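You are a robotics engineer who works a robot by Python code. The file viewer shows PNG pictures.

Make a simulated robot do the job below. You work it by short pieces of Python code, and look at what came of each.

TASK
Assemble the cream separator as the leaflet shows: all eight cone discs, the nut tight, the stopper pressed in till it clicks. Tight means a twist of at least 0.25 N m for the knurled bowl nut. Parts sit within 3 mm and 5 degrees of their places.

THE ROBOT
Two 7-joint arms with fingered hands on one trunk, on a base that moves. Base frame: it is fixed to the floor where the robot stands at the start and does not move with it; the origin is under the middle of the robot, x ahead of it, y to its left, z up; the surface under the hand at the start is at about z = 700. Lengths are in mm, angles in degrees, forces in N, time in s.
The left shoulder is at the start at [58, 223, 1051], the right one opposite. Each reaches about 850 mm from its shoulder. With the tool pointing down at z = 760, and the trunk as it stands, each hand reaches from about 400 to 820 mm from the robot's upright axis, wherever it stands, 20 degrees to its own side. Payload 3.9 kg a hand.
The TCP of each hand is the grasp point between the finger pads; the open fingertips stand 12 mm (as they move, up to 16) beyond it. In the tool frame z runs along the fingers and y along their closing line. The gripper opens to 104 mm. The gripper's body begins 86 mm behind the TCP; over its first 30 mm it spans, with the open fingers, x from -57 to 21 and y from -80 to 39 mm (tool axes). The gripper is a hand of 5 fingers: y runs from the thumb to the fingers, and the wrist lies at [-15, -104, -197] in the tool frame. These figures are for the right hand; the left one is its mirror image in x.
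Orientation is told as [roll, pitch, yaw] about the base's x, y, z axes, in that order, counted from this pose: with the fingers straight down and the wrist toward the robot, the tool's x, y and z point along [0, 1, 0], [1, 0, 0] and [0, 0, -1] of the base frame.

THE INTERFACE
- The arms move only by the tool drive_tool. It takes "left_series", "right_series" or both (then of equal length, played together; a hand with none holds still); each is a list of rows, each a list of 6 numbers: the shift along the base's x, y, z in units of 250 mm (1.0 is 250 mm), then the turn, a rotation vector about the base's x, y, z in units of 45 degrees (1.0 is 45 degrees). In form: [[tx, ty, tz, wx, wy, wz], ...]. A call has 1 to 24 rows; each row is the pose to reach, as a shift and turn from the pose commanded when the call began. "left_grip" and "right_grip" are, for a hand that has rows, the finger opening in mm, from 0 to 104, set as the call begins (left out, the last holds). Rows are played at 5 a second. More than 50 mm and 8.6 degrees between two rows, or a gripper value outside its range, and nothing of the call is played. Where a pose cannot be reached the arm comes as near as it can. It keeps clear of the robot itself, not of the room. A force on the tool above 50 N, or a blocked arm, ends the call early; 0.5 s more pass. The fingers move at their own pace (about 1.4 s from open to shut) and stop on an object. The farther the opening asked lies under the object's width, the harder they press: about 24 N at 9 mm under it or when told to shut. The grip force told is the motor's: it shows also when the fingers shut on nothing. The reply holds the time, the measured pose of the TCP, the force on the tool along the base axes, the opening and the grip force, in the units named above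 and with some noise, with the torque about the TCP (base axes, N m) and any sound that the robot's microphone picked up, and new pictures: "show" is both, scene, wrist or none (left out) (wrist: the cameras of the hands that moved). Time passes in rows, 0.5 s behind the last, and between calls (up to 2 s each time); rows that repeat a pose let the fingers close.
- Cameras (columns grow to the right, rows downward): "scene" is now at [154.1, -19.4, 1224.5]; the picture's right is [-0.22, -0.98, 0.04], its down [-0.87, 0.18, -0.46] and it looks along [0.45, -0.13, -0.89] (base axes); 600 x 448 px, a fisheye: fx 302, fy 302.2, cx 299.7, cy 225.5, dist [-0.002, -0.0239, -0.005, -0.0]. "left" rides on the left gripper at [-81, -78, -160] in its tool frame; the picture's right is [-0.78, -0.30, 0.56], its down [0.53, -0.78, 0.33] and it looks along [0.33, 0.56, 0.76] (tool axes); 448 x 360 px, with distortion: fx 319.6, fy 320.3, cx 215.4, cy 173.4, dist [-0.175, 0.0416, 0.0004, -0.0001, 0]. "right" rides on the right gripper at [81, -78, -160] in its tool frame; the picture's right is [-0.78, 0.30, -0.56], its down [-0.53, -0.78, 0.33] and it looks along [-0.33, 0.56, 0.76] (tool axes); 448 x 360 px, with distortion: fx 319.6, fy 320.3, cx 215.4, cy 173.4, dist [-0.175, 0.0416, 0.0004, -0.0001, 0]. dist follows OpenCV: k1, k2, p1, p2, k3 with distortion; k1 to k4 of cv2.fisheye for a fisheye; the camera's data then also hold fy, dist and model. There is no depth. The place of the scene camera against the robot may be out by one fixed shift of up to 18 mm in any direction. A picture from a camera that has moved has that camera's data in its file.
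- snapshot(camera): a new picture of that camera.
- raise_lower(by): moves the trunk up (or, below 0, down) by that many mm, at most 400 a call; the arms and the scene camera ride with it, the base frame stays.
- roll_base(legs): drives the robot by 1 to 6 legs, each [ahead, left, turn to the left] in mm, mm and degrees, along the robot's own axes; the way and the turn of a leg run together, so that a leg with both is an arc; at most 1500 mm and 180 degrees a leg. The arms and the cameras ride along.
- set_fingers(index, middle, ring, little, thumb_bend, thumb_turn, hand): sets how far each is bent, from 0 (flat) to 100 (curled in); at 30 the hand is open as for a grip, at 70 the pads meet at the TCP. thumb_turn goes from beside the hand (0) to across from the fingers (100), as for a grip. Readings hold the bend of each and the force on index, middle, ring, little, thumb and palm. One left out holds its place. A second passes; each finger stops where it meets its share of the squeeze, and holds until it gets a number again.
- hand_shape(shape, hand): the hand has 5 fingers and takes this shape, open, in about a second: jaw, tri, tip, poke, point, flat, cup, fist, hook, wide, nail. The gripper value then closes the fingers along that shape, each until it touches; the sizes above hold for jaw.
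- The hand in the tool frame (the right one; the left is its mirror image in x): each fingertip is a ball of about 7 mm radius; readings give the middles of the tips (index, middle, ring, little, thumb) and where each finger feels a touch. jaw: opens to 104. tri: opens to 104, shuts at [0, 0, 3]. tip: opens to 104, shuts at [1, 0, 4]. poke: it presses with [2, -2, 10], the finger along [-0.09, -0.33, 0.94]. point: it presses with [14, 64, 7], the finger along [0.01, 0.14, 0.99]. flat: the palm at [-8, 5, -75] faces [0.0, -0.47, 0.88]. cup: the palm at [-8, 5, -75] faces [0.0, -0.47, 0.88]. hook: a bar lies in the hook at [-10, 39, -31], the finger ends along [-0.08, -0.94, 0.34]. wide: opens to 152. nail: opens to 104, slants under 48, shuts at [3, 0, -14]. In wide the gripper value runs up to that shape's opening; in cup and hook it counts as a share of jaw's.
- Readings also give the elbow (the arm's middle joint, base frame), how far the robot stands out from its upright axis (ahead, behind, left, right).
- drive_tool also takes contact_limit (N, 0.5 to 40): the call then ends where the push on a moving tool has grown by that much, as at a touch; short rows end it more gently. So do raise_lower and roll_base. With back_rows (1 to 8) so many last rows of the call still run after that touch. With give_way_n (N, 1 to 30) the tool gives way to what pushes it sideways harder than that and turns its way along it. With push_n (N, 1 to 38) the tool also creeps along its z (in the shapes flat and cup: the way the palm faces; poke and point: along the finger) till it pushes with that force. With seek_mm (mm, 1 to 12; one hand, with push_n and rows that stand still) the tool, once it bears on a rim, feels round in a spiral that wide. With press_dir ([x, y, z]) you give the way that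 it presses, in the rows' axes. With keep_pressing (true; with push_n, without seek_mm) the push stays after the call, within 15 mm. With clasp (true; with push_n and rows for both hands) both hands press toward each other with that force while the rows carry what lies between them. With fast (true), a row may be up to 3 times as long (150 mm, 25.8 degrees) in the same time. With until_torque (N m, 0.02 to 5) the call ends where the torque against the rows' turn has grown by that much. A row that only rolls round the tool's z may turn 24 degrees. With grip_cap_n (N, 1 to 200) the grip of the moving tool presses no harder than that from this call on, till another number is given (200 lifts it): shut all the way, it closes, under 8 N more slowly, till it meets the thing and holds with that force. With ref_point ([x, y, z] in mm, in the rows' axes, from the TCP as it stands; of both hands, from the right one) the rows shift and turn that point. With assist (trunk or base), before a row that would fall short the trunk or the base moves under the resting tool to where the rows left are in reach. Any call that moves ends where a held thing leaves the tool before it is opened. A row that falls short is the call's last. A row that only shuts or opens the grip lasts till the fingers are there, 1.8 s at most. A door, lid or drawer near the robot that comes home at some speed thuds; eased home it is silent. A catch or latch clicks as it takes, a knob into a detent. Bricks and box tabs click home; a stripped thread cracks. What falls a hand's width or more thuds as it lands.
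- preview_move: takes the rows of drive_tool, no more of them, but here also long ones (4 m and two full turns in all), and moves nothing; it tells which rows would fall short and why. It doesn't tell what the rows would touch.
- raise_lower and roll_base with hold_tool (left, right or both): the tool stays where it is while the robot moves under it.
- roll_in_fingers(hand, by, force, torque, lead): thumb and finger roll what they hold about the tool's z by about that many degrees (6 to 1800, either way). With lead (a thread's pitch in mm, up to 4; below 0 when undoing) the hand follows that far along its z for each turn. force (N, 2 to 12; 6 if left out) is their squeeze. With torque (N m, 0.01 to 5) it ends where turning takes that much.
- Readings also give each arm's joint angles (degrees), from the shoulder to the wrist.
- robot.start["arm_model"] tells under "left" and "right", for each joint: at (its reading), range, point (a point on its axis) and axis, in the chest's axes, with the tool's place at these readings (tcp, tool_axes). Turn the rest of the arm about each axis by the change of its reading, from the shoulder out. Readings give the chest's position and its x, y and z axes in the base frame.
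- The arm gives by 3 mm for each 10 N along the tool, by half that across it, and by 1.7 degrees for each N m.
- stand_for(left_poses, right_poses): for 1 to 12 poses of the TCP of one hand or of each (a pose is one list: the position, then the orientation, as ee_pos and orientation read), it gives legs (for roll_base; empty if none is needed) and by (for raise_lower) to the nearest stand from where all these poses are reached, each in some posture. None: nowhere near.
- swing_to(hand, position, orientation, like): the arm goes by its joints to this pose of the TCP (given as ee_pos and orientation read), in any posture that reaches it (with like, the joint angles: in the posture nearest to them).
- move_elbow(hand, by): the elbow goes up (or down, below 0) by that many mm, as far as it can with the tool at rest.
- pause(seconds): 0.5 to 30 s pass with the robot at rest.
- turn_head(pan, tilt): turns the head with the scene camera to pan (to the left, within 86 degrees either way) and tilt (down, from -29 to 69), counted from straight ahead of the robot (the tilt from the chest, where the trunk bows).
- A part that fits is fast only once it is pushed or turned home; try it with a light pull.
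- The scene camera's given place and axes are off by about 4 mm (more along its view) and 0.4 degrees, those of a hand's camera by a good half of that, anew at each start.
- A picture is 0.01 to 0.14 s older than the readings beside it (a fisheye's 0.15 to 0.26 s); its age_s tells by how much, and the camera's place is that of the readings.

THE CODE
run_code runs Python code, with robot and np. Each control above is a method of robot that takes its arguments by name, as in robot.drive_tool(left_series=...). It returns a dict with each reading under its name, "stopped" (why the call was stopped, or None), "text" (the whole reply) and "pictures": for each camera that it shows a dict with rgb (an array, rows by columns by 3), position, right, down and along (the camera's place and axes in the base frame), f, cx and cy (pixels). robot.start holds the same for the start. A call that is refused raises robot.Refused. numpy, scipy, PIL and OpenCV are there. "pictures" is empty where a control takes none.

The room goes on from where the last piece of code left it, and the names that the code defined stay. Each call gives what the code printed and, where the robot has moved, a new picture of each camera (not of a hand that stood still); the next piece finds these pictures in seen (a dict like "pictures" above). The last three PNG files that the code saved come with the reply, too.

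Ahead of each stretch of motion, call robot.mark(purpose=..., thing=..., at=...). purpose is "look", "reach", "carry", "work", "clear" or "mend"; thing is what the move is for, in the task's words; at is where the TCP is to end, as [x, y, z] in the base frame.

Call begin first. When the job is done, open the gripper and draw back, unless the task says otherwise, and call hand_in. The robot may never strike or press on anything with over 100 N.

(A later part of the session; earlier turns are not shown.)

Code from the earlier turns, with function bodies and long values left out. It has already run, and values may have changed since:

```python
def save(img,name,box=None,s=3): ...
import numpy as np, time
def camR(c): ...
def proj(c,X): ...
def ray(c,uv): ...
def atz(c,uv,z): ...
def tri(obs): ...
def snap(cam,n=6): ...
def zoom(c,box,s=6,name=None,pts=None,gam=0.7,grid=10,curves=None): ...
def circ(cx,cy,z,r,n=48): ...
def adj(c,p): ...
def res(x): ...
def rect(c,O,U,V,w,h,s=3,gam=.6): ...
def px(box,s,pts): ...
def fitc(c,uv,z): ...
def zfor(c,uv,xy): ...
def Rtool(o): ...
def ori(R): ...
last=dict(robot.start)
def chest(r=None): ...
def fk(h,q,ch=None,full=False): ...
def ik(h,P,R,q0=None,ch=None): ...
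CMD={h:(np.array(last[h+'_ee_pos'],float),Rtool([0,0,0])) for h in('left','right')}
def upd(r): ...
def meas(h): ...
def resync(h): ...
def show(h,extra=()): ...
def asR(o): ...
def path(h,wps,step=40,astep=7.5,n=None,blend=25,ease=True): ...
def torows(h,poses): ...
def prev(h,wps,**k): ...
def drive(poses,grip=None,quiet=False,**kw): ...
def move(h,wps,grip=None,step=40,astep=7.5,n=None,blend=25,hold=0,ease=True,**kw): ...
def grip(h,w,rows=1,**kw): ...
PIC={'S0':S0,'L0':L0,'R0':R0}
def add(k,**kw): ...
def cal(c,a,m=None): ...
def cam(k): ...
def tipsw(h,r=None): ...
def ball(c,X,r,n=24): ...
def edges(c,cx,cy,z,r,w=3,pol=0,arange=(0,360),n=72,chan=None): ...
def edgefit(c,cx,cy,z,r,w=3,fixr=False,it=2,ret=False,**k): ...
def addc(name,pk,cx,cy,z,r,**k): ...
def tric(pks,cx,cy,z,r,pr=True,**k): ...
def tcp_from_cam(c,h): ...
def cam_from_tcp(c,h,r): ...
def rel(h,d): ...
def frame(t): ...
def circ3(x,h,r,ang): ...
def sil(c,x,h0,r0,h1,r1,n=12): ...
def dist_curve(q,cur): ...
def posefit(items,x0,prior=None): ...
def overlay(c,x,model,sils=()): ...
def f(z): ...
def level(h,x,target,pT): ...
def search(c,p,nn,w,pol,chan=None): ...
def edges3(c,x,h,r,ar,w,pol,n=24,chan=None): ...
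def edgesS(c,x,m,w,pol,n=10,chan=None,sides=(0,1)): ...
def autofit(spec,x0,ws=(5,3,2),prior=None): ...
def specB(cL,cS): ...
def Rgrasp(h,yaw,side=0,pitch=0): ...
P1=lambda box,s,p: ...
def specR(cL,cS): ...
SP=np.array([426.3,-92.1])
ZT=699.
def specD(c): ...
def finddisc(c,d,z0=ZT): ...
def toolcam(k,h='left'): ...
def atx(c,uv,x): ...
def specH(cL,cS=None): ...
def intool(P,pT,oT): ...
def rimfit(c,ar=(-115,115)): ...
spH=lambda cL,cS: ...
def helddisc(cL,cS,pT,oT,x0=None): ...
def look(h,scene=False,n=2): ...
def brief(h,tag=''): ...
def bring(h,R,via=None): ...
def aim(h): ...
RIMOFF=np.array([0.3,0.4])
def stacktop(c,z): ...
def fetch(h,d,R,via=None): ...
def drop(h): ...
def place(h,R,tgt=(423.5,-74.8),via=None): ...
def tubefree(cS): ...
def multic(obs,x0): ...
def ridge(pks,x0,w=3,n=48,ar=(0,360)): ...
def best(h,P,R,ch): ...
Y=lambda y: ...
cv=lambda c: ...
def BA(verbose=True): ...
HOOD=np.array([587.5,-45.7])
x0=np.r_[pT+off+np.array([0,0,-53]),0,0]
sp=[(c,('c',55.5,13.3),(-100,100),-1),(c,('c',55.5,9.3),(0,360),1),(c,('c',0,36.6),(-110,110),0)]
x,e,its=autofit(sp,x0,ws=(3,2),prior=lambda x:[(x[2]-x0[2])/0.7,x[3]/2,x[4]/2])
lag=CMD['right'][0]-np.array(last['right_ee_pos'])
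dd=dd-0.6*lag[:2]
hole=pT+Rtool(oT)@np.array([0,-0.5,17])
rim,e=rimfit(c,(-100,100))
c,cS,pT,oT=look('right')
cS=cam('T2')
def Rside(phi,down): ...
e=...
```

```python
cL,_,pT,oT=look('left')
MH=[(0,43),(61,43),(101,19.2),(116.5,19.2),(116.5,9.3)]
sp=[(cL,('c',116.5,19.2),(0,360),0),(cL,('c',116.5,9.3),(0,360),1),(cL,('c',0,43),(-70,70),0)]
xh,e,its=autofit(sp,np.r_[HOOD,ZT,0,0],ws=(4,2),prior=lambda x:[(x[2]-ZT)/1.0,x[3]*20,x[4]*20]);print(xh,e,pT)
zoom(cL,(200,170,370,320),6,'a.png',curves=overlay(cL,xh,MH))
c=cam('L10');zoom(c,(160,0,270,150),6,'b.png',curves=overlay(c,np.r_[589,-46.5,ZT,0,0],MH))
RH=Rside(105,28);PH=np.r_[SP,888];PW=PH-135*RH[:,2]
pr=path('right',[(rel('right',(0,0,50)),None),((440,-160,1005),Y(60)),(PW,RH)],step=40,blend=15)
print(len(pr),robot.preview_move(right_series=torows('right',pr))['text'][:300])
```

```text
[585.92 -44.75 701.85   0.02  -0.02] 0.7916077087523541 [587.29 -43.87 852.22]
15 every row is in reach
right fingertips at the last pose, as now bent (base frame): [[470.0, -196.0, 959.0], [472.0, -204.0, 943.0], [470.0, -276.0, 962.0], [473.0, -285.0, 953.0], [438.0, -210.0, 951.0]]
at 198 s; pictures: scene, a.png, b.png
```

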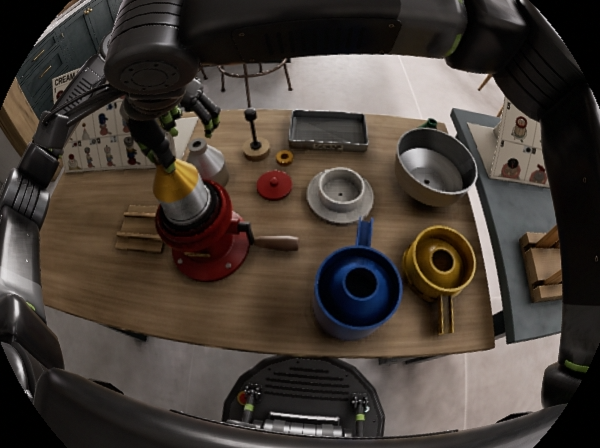

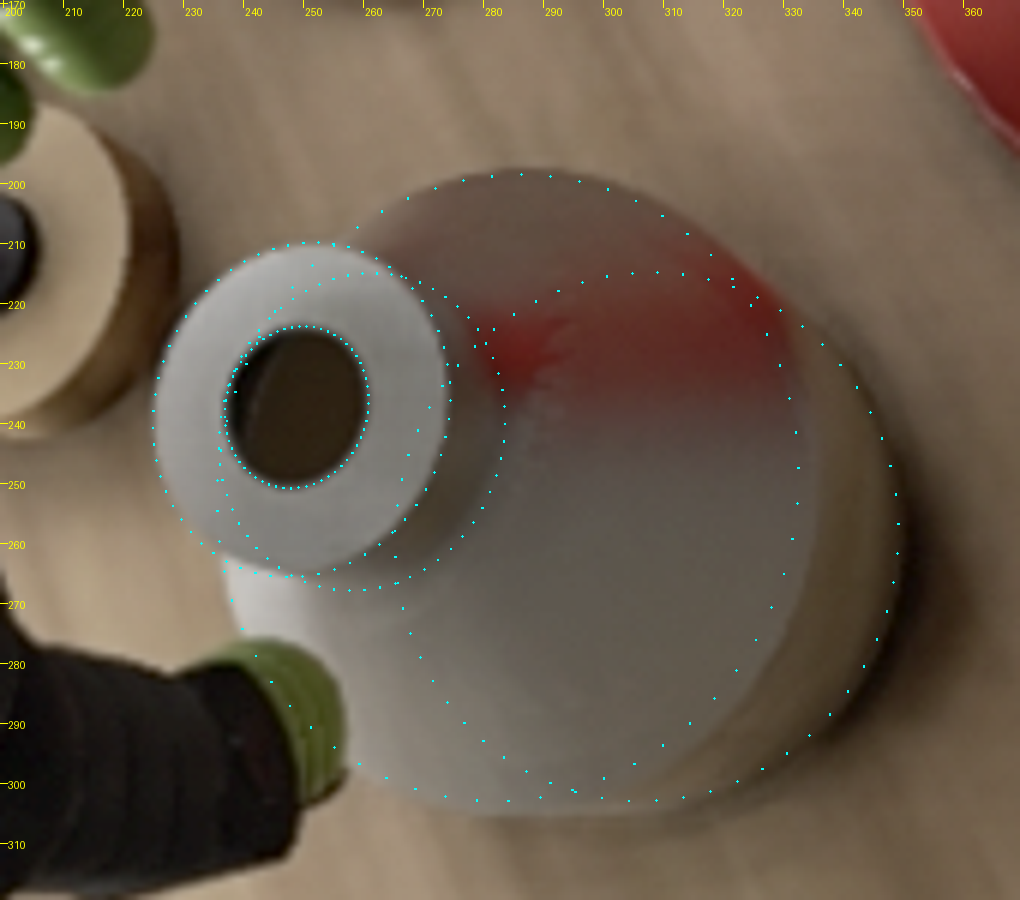

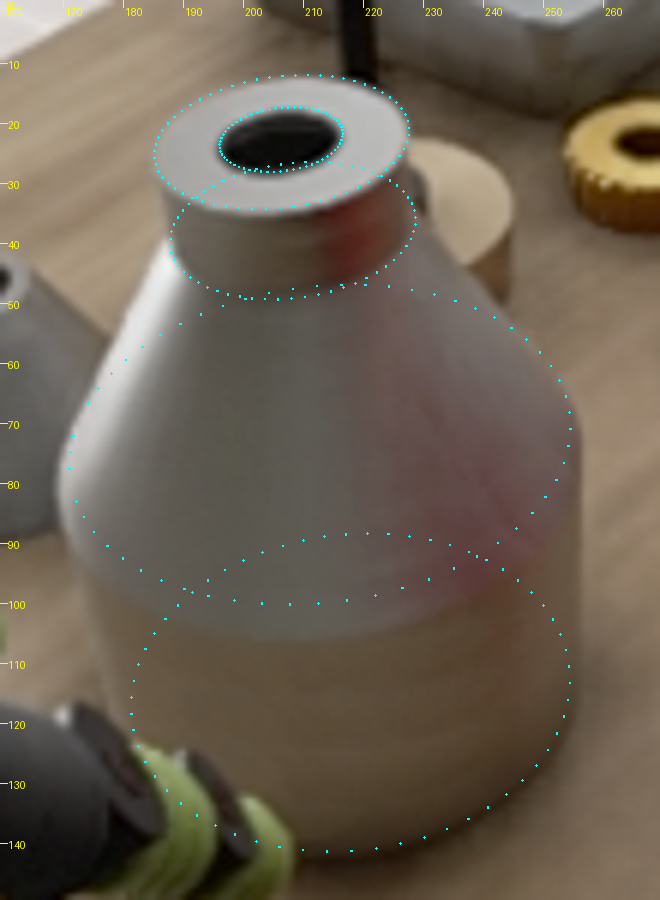

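```python
MH=[(0,44.3),(55,44.3),(101,19.2),(116.5,19.2),(116.5,9.3)]
robot.mark(purpose='clear',thing='yellow top disc',at=[float(v) for v in PW])
grip('right',44,quiet=True)
pr=path('right',[(rel('right',(0,0,50)),None),((440,-160,1005),Y(60)),(PW,RH)],step=40,blend=15)
pl=path('left',[(rel('left',(-1.0,-0.9,-15)),None),(rel('left',(-1.0,-0.9,-39.5)),None)],n=7);pl=[CMD['left']]*(len(pr)-len(pl))+pl
robot.mark(purpose='reach',thing='bowl hood',at=[586.5,-46,812])
drive({'right':pr,'left':pl})
grip('left',0,grip_cap_n=13);show('left',['fingertips'])
print(last['right_elbow'],last['right_joint angles'])
cL,_,pT,oT=look('left');PIC['T3']=snap('scene',2);cS=cam('T3')
zoom(cL,(150,150,350,330),5,'a.png',curves=overlay(cL,xh-np.array([0,0,2,0,0]),MH))
zoom(cS,(110,110,240,250),6,'b.png')
```

```text
right t 203.2 pos [456.8, -208.1, 952.6] ori [61.9, 0.0, 14.9] F [-0.4, 0.5, 0.1] T [0.03, 0.01, -0.02] w 44.3 gf 0.1 ff [0.0, 0.1, 0.1, 0.0, 0.0, 0.1] | stopped: None
   > left joints allow a turn about the tool's z of: [110.0, -240.0]
   > right joints allow a turn about the tool's z of: [150.0, -360.0]
left t 203.2 pos [585.3, -45.7, 812.5] ori [0.0, -0.3, -87.9] F [0.7, -0.5, -1.0] T [-0.01, 0.01, -0.01] w 59.8 gf 0.0 ff [0.0, 0.1, 0.0, 0.0, 0.1, 0.1] | stopped: None
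   > left joints allow a turn about the tool's z of: [110.0, -240.0]
   > right joints allow a turn about the tool's z of: [150.0, -360.0]
left t 204.9 pos [585.4, -45.3, 812.7] ori [0.0, -0.4, -87.8] F [1.0, -1.1, 0.6] T [-0.03, 0.02, -0.02] w 31.1 gf 8.4 ff [2.5, 3.6, 0.0, 0.0, 5.1, 0.1] | stopped: None
   > left_touch: [[-7.4, 16.7, 4.0], [7.4, 17.8, 4.0], -, -, [1.1, -18.0, 3.1]]
   > left joints allow a turn about the tool's z of: [110.0, -240.0]
left t 204.9 pos [585.4, -45.3, 812.7] ori [0.0, -0.4, -87.8] F [1.0, -1.1, 0.6] T [-0.03, 0.02, -0.02] w 31.1 gf 8.4 ff [2.5, 3.6, 0.0, 0.0, 5.1, 0.1] | stopped: None
    fingertips [[-9.0, 22.4, 3.9], [7.3, 23.3, 3.6], [25.4, -8.3, -58.2], [35.8, -7.6, -64.7], [-0.6, -23.4, 2.0]]
   > left_touch: [[-7.4, 16.7, 4.0], [7.4, 17.8, 4.0], -, -, [1.1, -18.0, 3.1]]
   > left joints allow a turn about the tool's z of: [110.0, -240.0]
[367.0, -704.4, 978.6] [85.0, 34.4, -76.1, 123.6, 48.7, -40.1, 108.2]
at 205 s; pictures: scene, right, left, a.png, b.png
```

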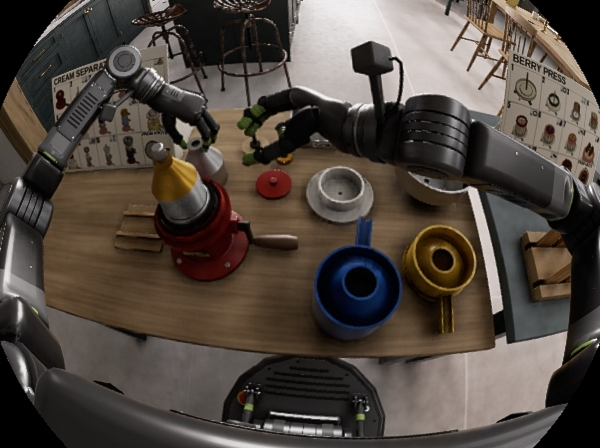

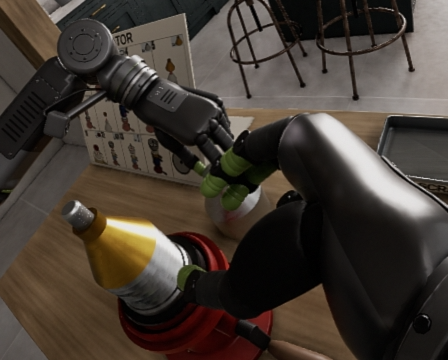

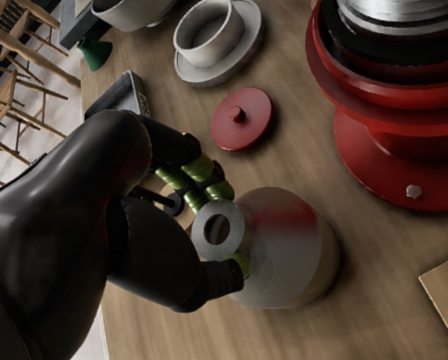

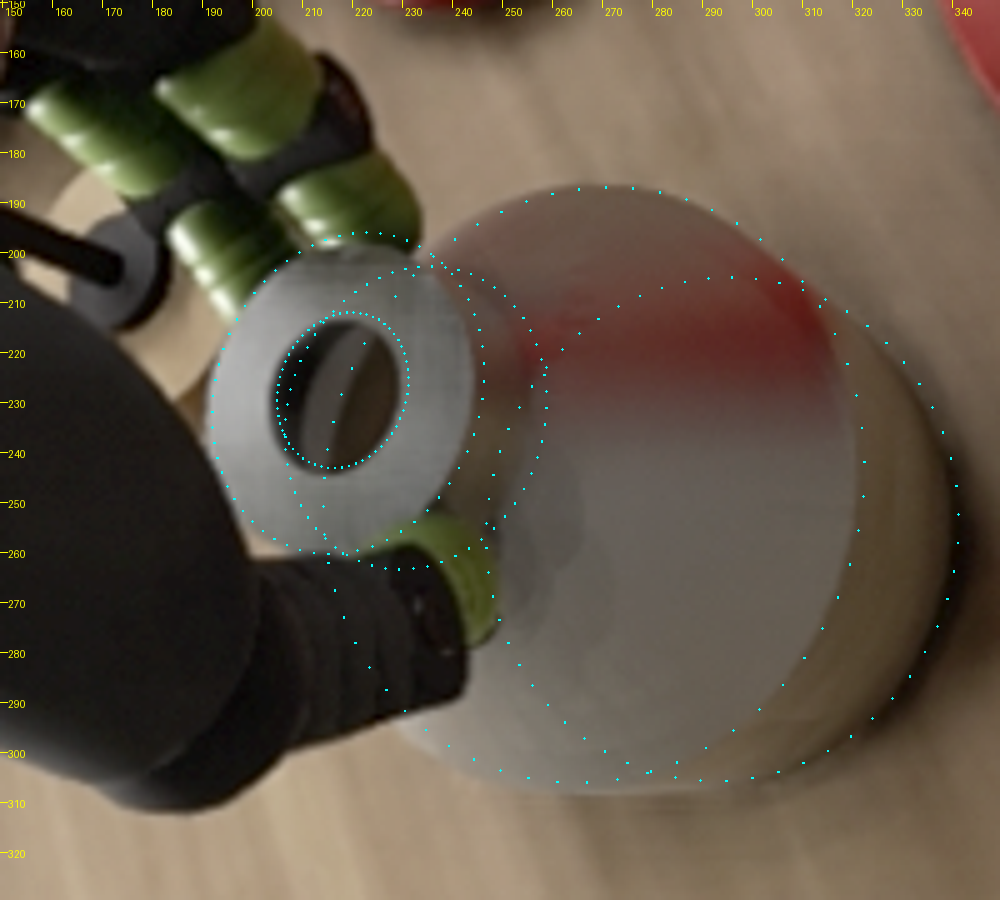

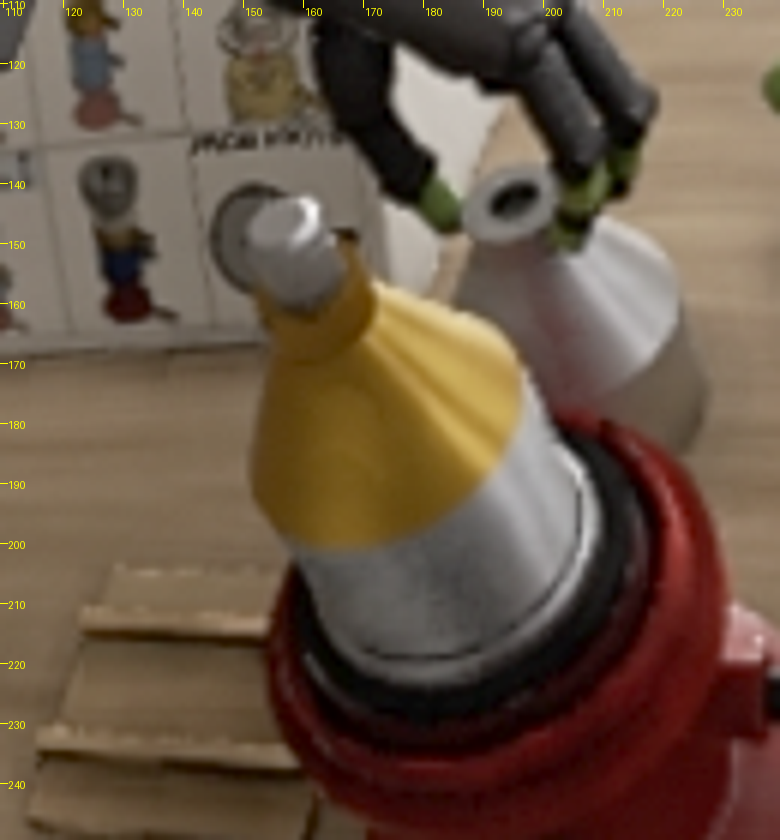

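```python
import inspect
print(CMD)
brief('left','now'); brief('right','now')
from PIL import Image
for c in ['scene','left','right']:
    p=snap(c,1)
    Image.fromarray(p['rgb'].astype('uint8')).save(f'now_{c}.png')
```

```text
{'left': (array([586.5, -46.6, 812.5]), array([[ 1.  ,  0.03, -0.  ],
       [ 0.03, -1.  ,  0.  ],
       [-0.  , -0.  , -1.  ]])), 'right': (array([ 457.15, -207.24,  951.38]), array([[-0.12,  0.97, -0.23],
       [ 0.45,  0.26,  0.85],
       [ 0.88,  0.  , -0.47]]))}
now t 204.9 [585.4, -45.3, 812.7] F [1.0, -1.1, 0.6] w 31.1 ff [2.5, 3.6, 0.0, 0.0, 5.1, 0.1]  
now t 204.9 [456.7, -208.0, 952.3] F [-0.5, -0.6, -0.1] w 44.3 ff [0.1, 0.0, 0.1, 0.0, 0.0, 0.1]
at 205 s; pictures: now_scene.png, now_left.png, now_right.png
```

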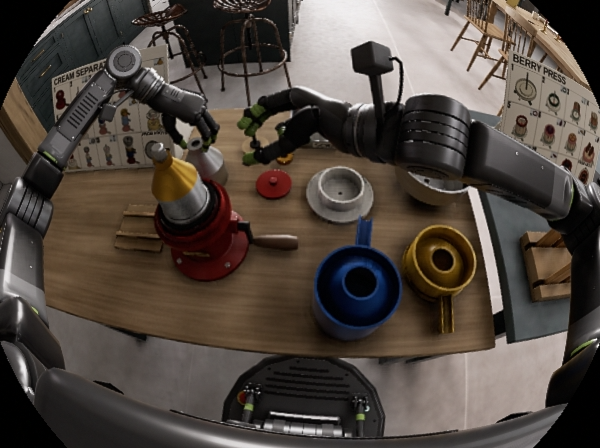

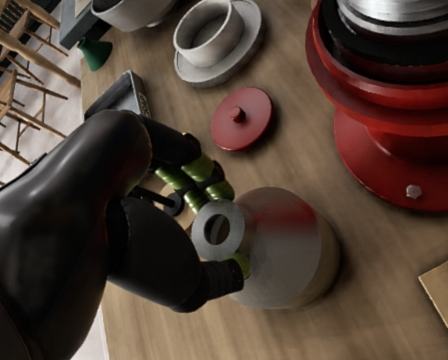

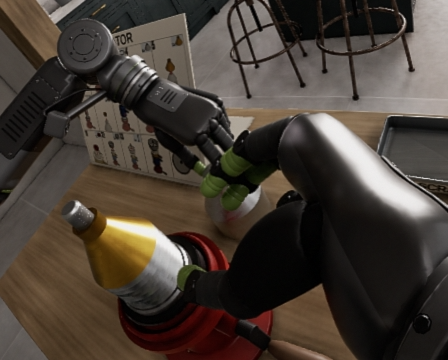

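```python
c,_,pT,oT=look('left')
print(pT,oT, last['left_ee_pos'])
print([k for k in last.keys()])
for k in last:
    if k.startswith('left_') : print(k,last[k])
zoom(c,(150,140,360,330),5,'z1.png')
print(MH)
```

```text
[586.77 -44.66 812.15] [  0.06  -0.27 -87.93] [585.4, -45.3, 812.7]
['stopped', 'text', 'time', 'left_ee_pos', 'left_orientation', 'left_force', 'left_wrist_torque', 'left_grip_width', 'left_finger_force', 'left_shape', 'left_bend', 'left_finger forces', 'left_fingertips', 'left_joint angles', 'left_elbow', 'right_ee_pos', 'right_orientation', 'right_force', 'right_wrist_torque', 'right_grip_width', 'right_finger_force', 'right_shape', 'right_bend', 'right_finger forces', 'right_fingertips', 'right_joint angles', 'right_elbow', 'trunk travel left (down, up)', 'robot x, y, heading', 'stands out', 'chest position', 'chest axes', 'head pan, tilt', 'pictures', 'arm_model', "left joints allow a turn about the tool's z of", 'left_mean force', 'left_touch', 'right_mean force', 'stopped in row 6 (left hand)', 'stopped in row 10 (left hand)', 'stopped in row 7 (left hand)', 'stopped in row 3 (left hand)', "right joints allow a turn about the tool's z of", 'right_touch', 'stopped in row 11 (right hand)']
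left_ee_pos [585.4, -45.3, 812.7]
left_orientation [0.0, -0.4, -87.8]
left_force [1.0, -1.1, 0.6]
left_wrist_torque [-0.03, 0.02, -0.02]
left_grip_width 31.1
left_finger_force 8.4
left_shape tri
left_bend [59.0, 58.0, 97.0, 98.0, 58.0, 100.0]
left_finger forces [2.5, 3.6, 0.0, 0.0, 5.1, 0.1]
left_fingertips [[-9.0, 22.4, 3.9], [7.3, 23.3, 3.6], [25.4, -8.3, -58.2], [35.8, -7.6, -64.7], [-0.6, -23.4, 2.0]]
left_joint angles [77.0, 48.4, -57.4, 74.0, 105.6, -85.0, -67.0]
left_elbow [307.8, 145.4, 965.2]
left_mean force [0.0, -0.28, 0.23]
left_touch [[-7.4, 16.7, 4.0], [7.4, 17.8, 4.0], None, None, [1.1, -18.0, 3.1]]
[(0, 44.3), (55, 44.3), (101, 19.2), (116.5, 19.2), (116.5, 9.3)]
at 205 s; pictures: z1.png
```

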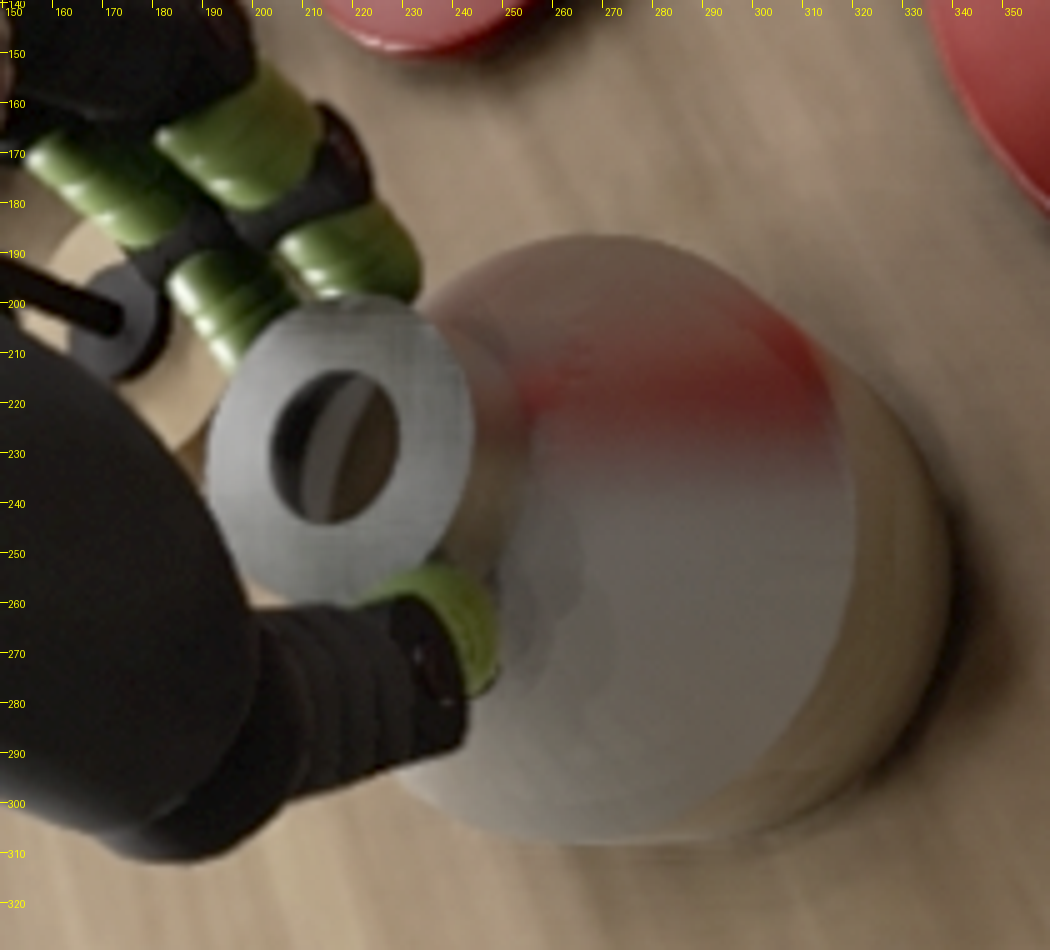

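```python
robot.mark(purpose='carry',thing='hood',at=[426.3,-92.1,957])
p0=CMD['left'][0].copy()
wps=[(p0+[0,0,170],None),([535,-60,1100],None),([SP[0]+1,SP[1],1104],Y(-80))]
print(prev('left',wps))
r=move('left',[(p0+[0,0,30],None)],n=3,hold=0,quiet=True);brief('left','lift')
if not r['stopped']:
    r=move('left',wps,step=38,blend=50,quiet=True);brief('left','over')
c,_,pT,oT=look('left');print(pT,oT,last['left_joint angles'],last['left_wrist_torque'],last['left_touch'])
```

```text
every row is in reach
left fingertips at the last pose, as now bent (base frame): [[423.0, -113.0, 1100.0], [440.0, -111.0, 1100.0], [451.0, -78.0, 1161.0], [462.0, -76.0, 1167.0], [424.0, -67.0, 1100.0]]
{'stopped': None, 'text': 'every row is in reach\nleft fingertips at the last pose, as now bent (base frame): [[423.0, -113.0, 1100.0], [440.0, -111.0, 1100.0], [451.0, -78.0, 1161.0], [462.0, -76.0, 1167.0], [424.0, -67.0, 1100.0]]', 'every row is in reach': '', 'left fingertips at the last pose, as now bent (base frame)': [[423.0, -113.0, 1100.0], [440.0, -111.0, 1100.0], [451.0, -78.0, 1161.0], [462.0, -76.0, 1167.0], [424.0, -67.0, 1100.0]], 'pictures': {}}
lift t 206.1 [587.8, -44.1, 841.8] F [-0.3, 0.2, -1.2] w 29.8 ff [5.4, 6.4, 0.1, 0.0, 11.3, 0.0]  
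over t 209.0 [426.9, -90.9, 1104.7] F [0.2, 0.9, -2.6] w 29.1 ff [5.0, 6.3, 0.1, 0.0, 11.2, 0.0]  
[ 428.23  -91.27 1104.64] [  0.34  -0.11 -79.99] [105.9, 55.4, -46.9, 101.3, 122.2, -101.0, -18.1] [0.02, 0.03, 0.0] [[-7.0, 15.3, 4.1], [7.7, 16.5, 4.3], None, None, [1.6, -18.3, 3.0]]
at 209 s; pictures: scene, left
```

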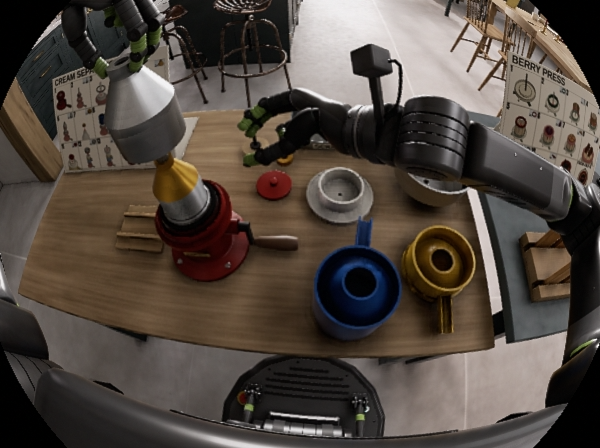

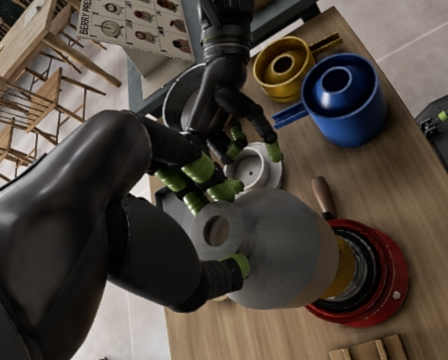

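```python
cL,_,pT,oT=look('left');cR,_,pR,oR=look('right')
PIC['T50']=snap('scene',3);cT=cam('T50')
x0=np.r_[pT[:2],pT[2]-113.5,0,0]
zoom(cL,(170,160,430,340),4,'z1.png',curves=overlay(cL,x0,MH)+overlay(cL,np.r_[SP,829,0,0],[(7,55.4),(7,59.3)]))
zoom(cR,(0,0,240,330),3,'z2.png',curves=overlay(cR,x0,MH)+overlay(cR,np.r_[SP,829,0,0],[(7,55.4),(7,59.3),(144.4,8.8)]))
zoom(cT,(80,30,260,260),4,'z3.png',curves=overlay(cT,x0,MH)+overlay(cT,np.r_[SP,829,0,0],[(7,55.4),(7,59.3),(144.4,8.8)]))
```

```text
at 209 s; pictures: z1.png, z2.png, z3.png
```

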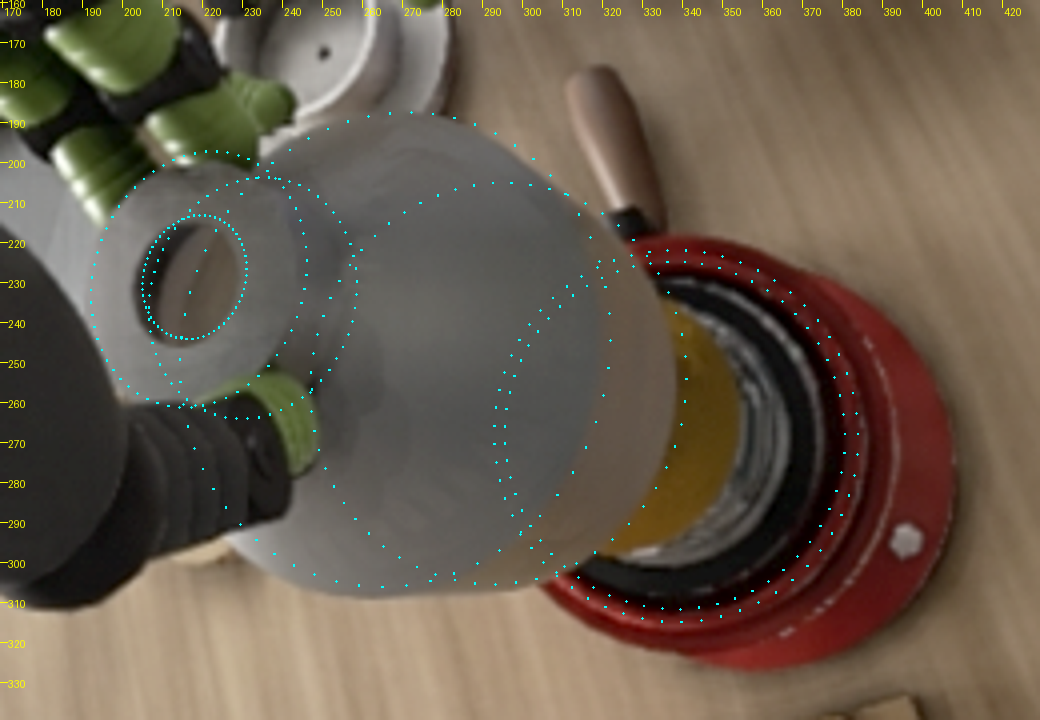

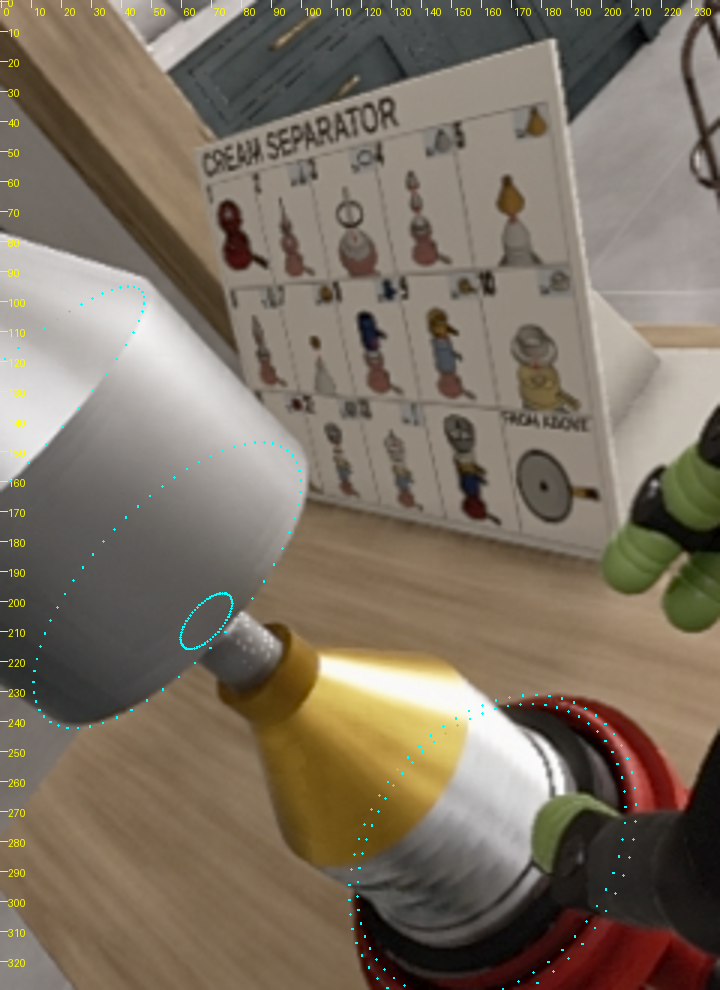

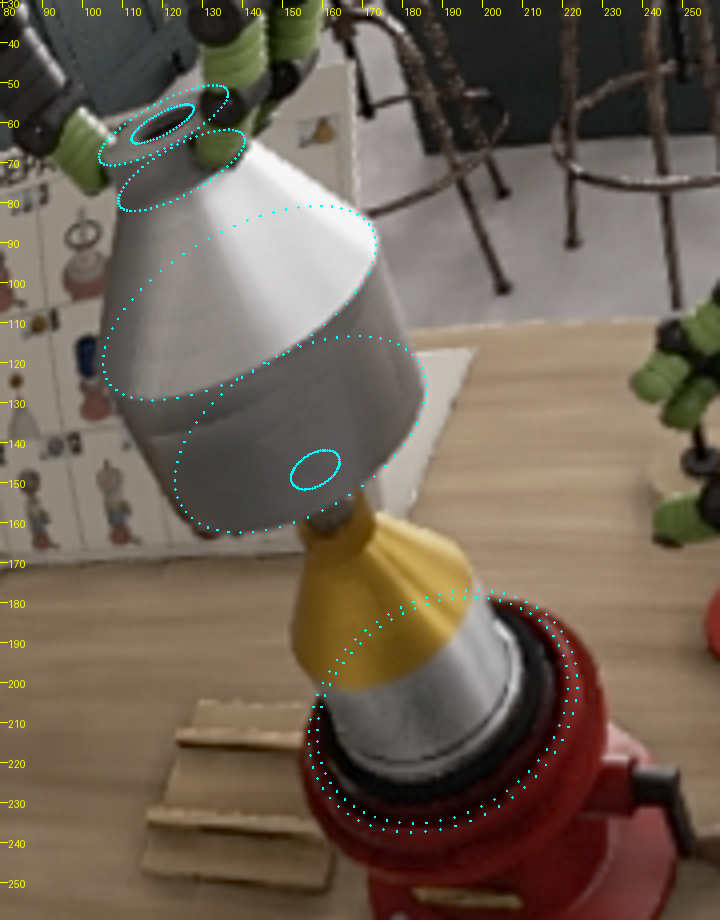

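```python
def hoodfit(cL,x0,extra=()):
    spec=[(cL,('c',116.5,9.3),(-180,180),0),(cL,('c',0,44.3),(-80,80),0),(cL,('c',55,44.3),(95,125),0),(cL,('c',55,44.3),(-135,-95),0),(cL,('s',0,44.3,55,44.3),None,0)]+list(extra)
    return autofit(spec,x0,ws=(4,2))
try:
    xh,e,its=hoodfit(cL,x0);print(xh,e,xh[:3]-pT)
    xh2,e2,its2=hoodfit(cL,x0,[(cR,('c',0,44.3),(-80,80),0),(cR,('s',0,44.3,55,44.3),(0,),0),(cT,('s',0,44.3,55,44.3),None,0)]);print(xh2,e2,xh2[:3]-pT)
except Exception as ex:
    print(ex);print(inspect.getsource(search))
print(rimfit(cL,(-100,100)),rimfit(cR,(-100,100)),RIMOFF)
zoom(cL,(170,160,430,340),4,'z1.png',curves=overlay(cL,xh,MH),pts=np.vstack([q for c_,m,q in its]))
```

```text
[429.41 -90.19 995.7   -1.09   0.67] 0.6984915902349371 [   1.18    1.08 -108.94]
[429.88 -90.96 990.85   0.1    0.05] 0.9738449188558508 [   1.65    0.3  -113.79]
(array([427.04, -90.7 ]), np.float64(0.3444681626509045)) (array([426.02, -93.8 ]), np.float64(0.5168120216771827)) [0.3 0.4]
at 209 s; pictures: z1.png
```

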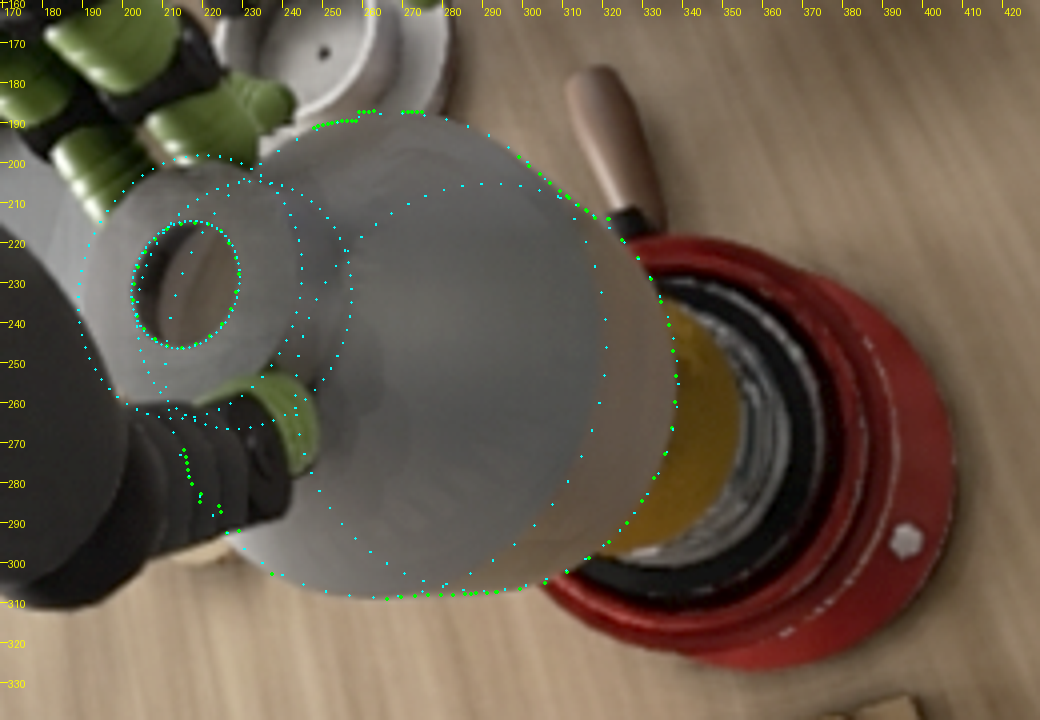

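```python
p=CMD['left'][0].copy();print(p)
q=p+[-2.0,0.2,0]
r=move('left',[([q[0],q[1],1060],None),([q[0],q[1],1030],None)],n=4,quiet=True);brief('left','a')
r=move('left',[([q[0],q[1],988],None)],n=4,contact_limit=4,quiet=True);brief('left','b')
cL,_,pT,oT=look('left');cR,_,pR,oR=look('right');PIC['T51']=snap('scene',3);cT=cam('T51')
x0=np.r_[pT+[1.5,0.3,-113.7],0,0]
print(pT,oT)
zoom(cL,(170,160,430,340),4,'z1.png',curves=overlay(cL,x0,MH))
zoom(cR,(20,130,240,360),4,'z2.png',curves=overlay(cR,x0,MH))
```

```text
[ 427.3  -92.1 1104. ]
a t 210.2 [427.1, -91.2, 1030.5] F [-0.3, -0.3, -1.5] w 28.9 ff [5.1, 6.3, 0.1, 0.0, 11.2, 0.1]  
b t 212.3 [426.0, -89.0, 986.7] F [0.7, -0.9, -1.0] w 28.9 ff [5.1, 6.3, 0.1, 0.1, 11.2, 0.1]  
[425.87 -88.18 987.6 ] [  0.14   0.   -80.12]
at 212 s; pictures: scene, left, z1.png, z2.png
```

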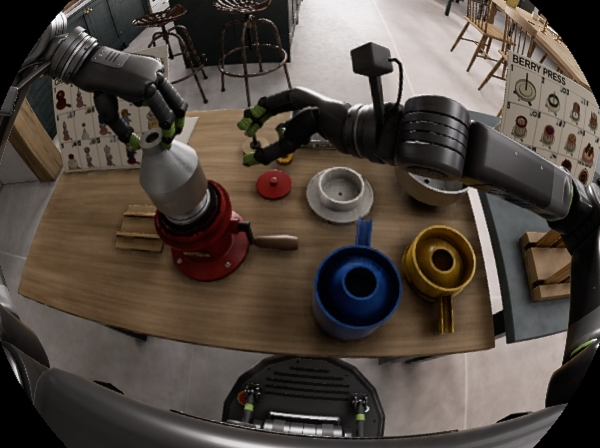

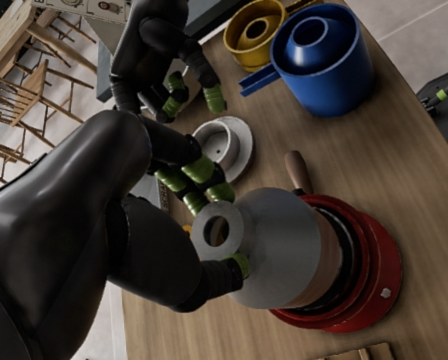

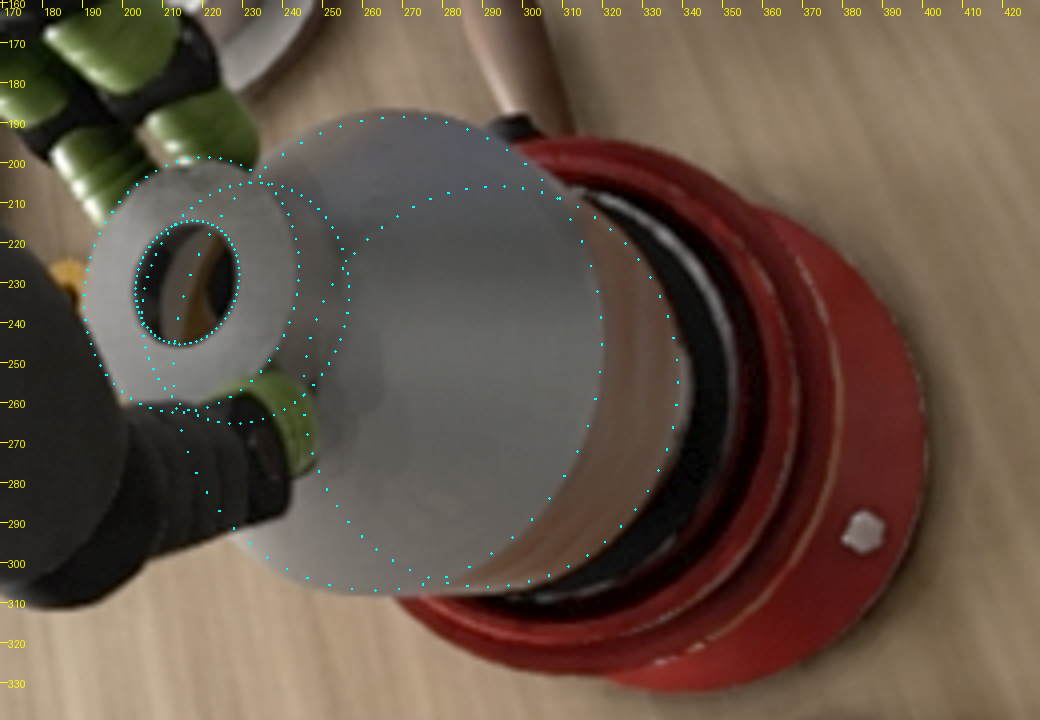

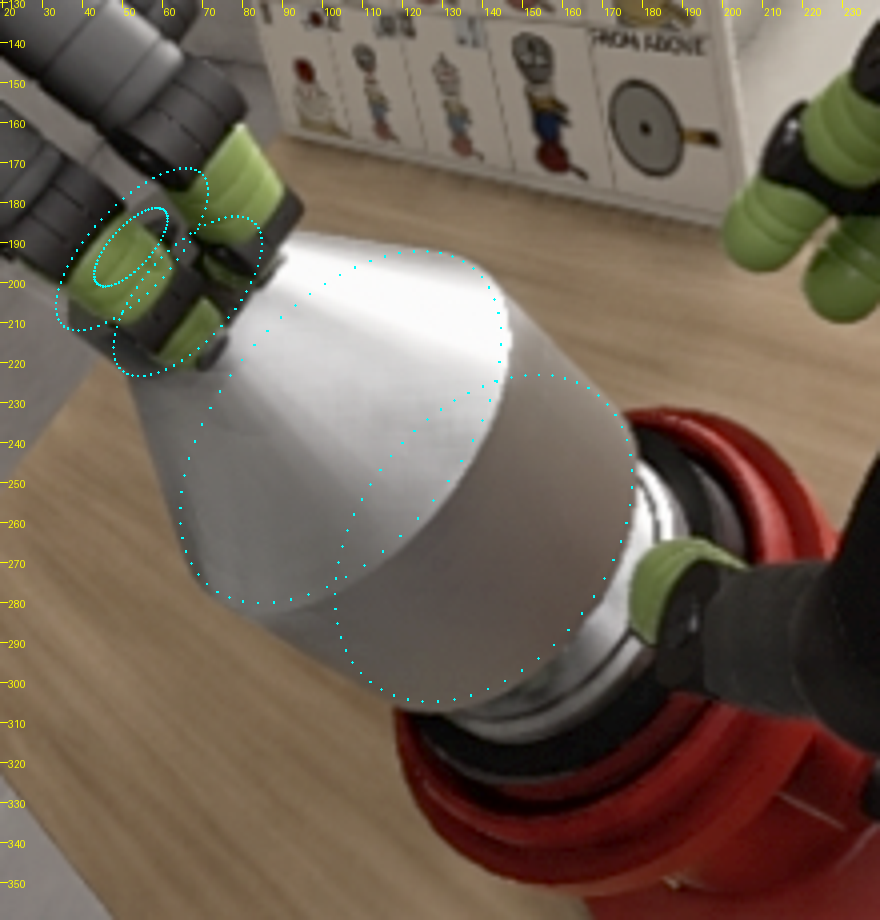

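```python
def hoodfit(cL,x0,extra=()):
    spec=[(cL,('c',116.5,9.3),(-180,180),0),(cL,('c',0,44.3),(-70,70),0),(cL,('c',55,44.3),(90,125),0),(cL,('c',55,44.3),(-110,-85),0),(cL,('s',0,44.3,55,44.3),None,0)]+list(extra)
    return autofit(spec,x0,ws=(3,2),prior=lambda x:[(x[2]-x0[2])*3])
xh,e,its=hoodfit(cL,x0);print(xh,e,xh[:3]-pT,'top',xh[:3]+116.5*frame(xh[3:5])[2])
print(rimfit(cL,(-100,100)),rimfit(cR,(-100,100)))
xr,e,its2=autofit([(cR,('c',0,44.3),(-80,20),0),(cR,('c',55,44.3),(-80,80),0),(cR,('s',0,44.3,55,44.3),None,0),(cR,('s',55,44.3,95,22.5),None,0)],x0,ws=(4,2),prior=lambda x:[(x[2]-x0[2])*3]);print(xr,e)
xt,e,its3=autofit([(cT,('c',0,44.3),(-80,80),0),(cT,('c',55,44.3),(-80,80),0),(cT,('s',0,44.3,55,44.3),None,0),(cT,('s',55,44.3,95,22.5),None,0)],x0,ws=(4,2),prior=lambda x:[(x[2]-x0[2])*3]);print(xt,e,rimfit(cT,(-100,100)))
print(CMD['left'][0],last['left_ee_pos'],last['left_orientation'])
```

```text
[425.07 -86.64 880.15  -0.48   0.69] 1.8896890448283794 [  -0.8     1.54 -107.45] top [424.1  -85.23 996.64]
(array([425.95, -89.82]), np.float64(0.39856084131345537)) (array([426.04, -93.93]), np.float64(0.5226776423786585))
[426.27 -92.28 875.59   0.55  -0.22] 0.7636946030473639
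[426.6  -88.82 874.11   0.27   0.12] 0.5568455336731731 (array([423.91, -91.72]), np.float64(0.42535455554965845))
[425.3 -91.9 988. ] [426.0, -89.0, 986.7] [0.2, -0.1, -80.0]
at 212 s; pictures: none, as the robot has not moved
```

```python
p=CMD['left'][0].copy()
q=p+[-0.5,0.0,0]
r=move('left',[([q[0],q[1],980],None),([q[0],q[1],950],None)],n=9,ease=False,contact_limit=4,quiet=True);brief('left','b')
cL,_,pT,oT=look('left');cR,_,pR,oR=look('right')
x0=np.r_[pT+[1.5,0.3,-113.7],0,0]
print(pT,oT,last['left_wrist_torque'],rimfit(cL,(-100,100)))
zoom(cL,(170,160,430,340),4,'z1.png')
zoom(cR,(20,130,240,360),4,'z2.png')
```

```text
b t 214.7 [425.7, -90.1, 957.6] F [-1.3, -1.1, -1.1] w 30.1 ff [6.2, 7.1, 0.0, 0.0, 11.8, 0.0] stopped in row 9 (left hand): the force on the tool changed by as much as was asked; the commanded pose now lies on the row's line, as far along as the tool got 
[425.88 -88.49 957.09] [  0.08  -0.13 -80.19] [-0.05, 0.01, 0.02] (array([425.63, -88.78]), np.float64(0.6944147638226295))
at 215 s; pictures: scene, left, z1.png, z2.png
```

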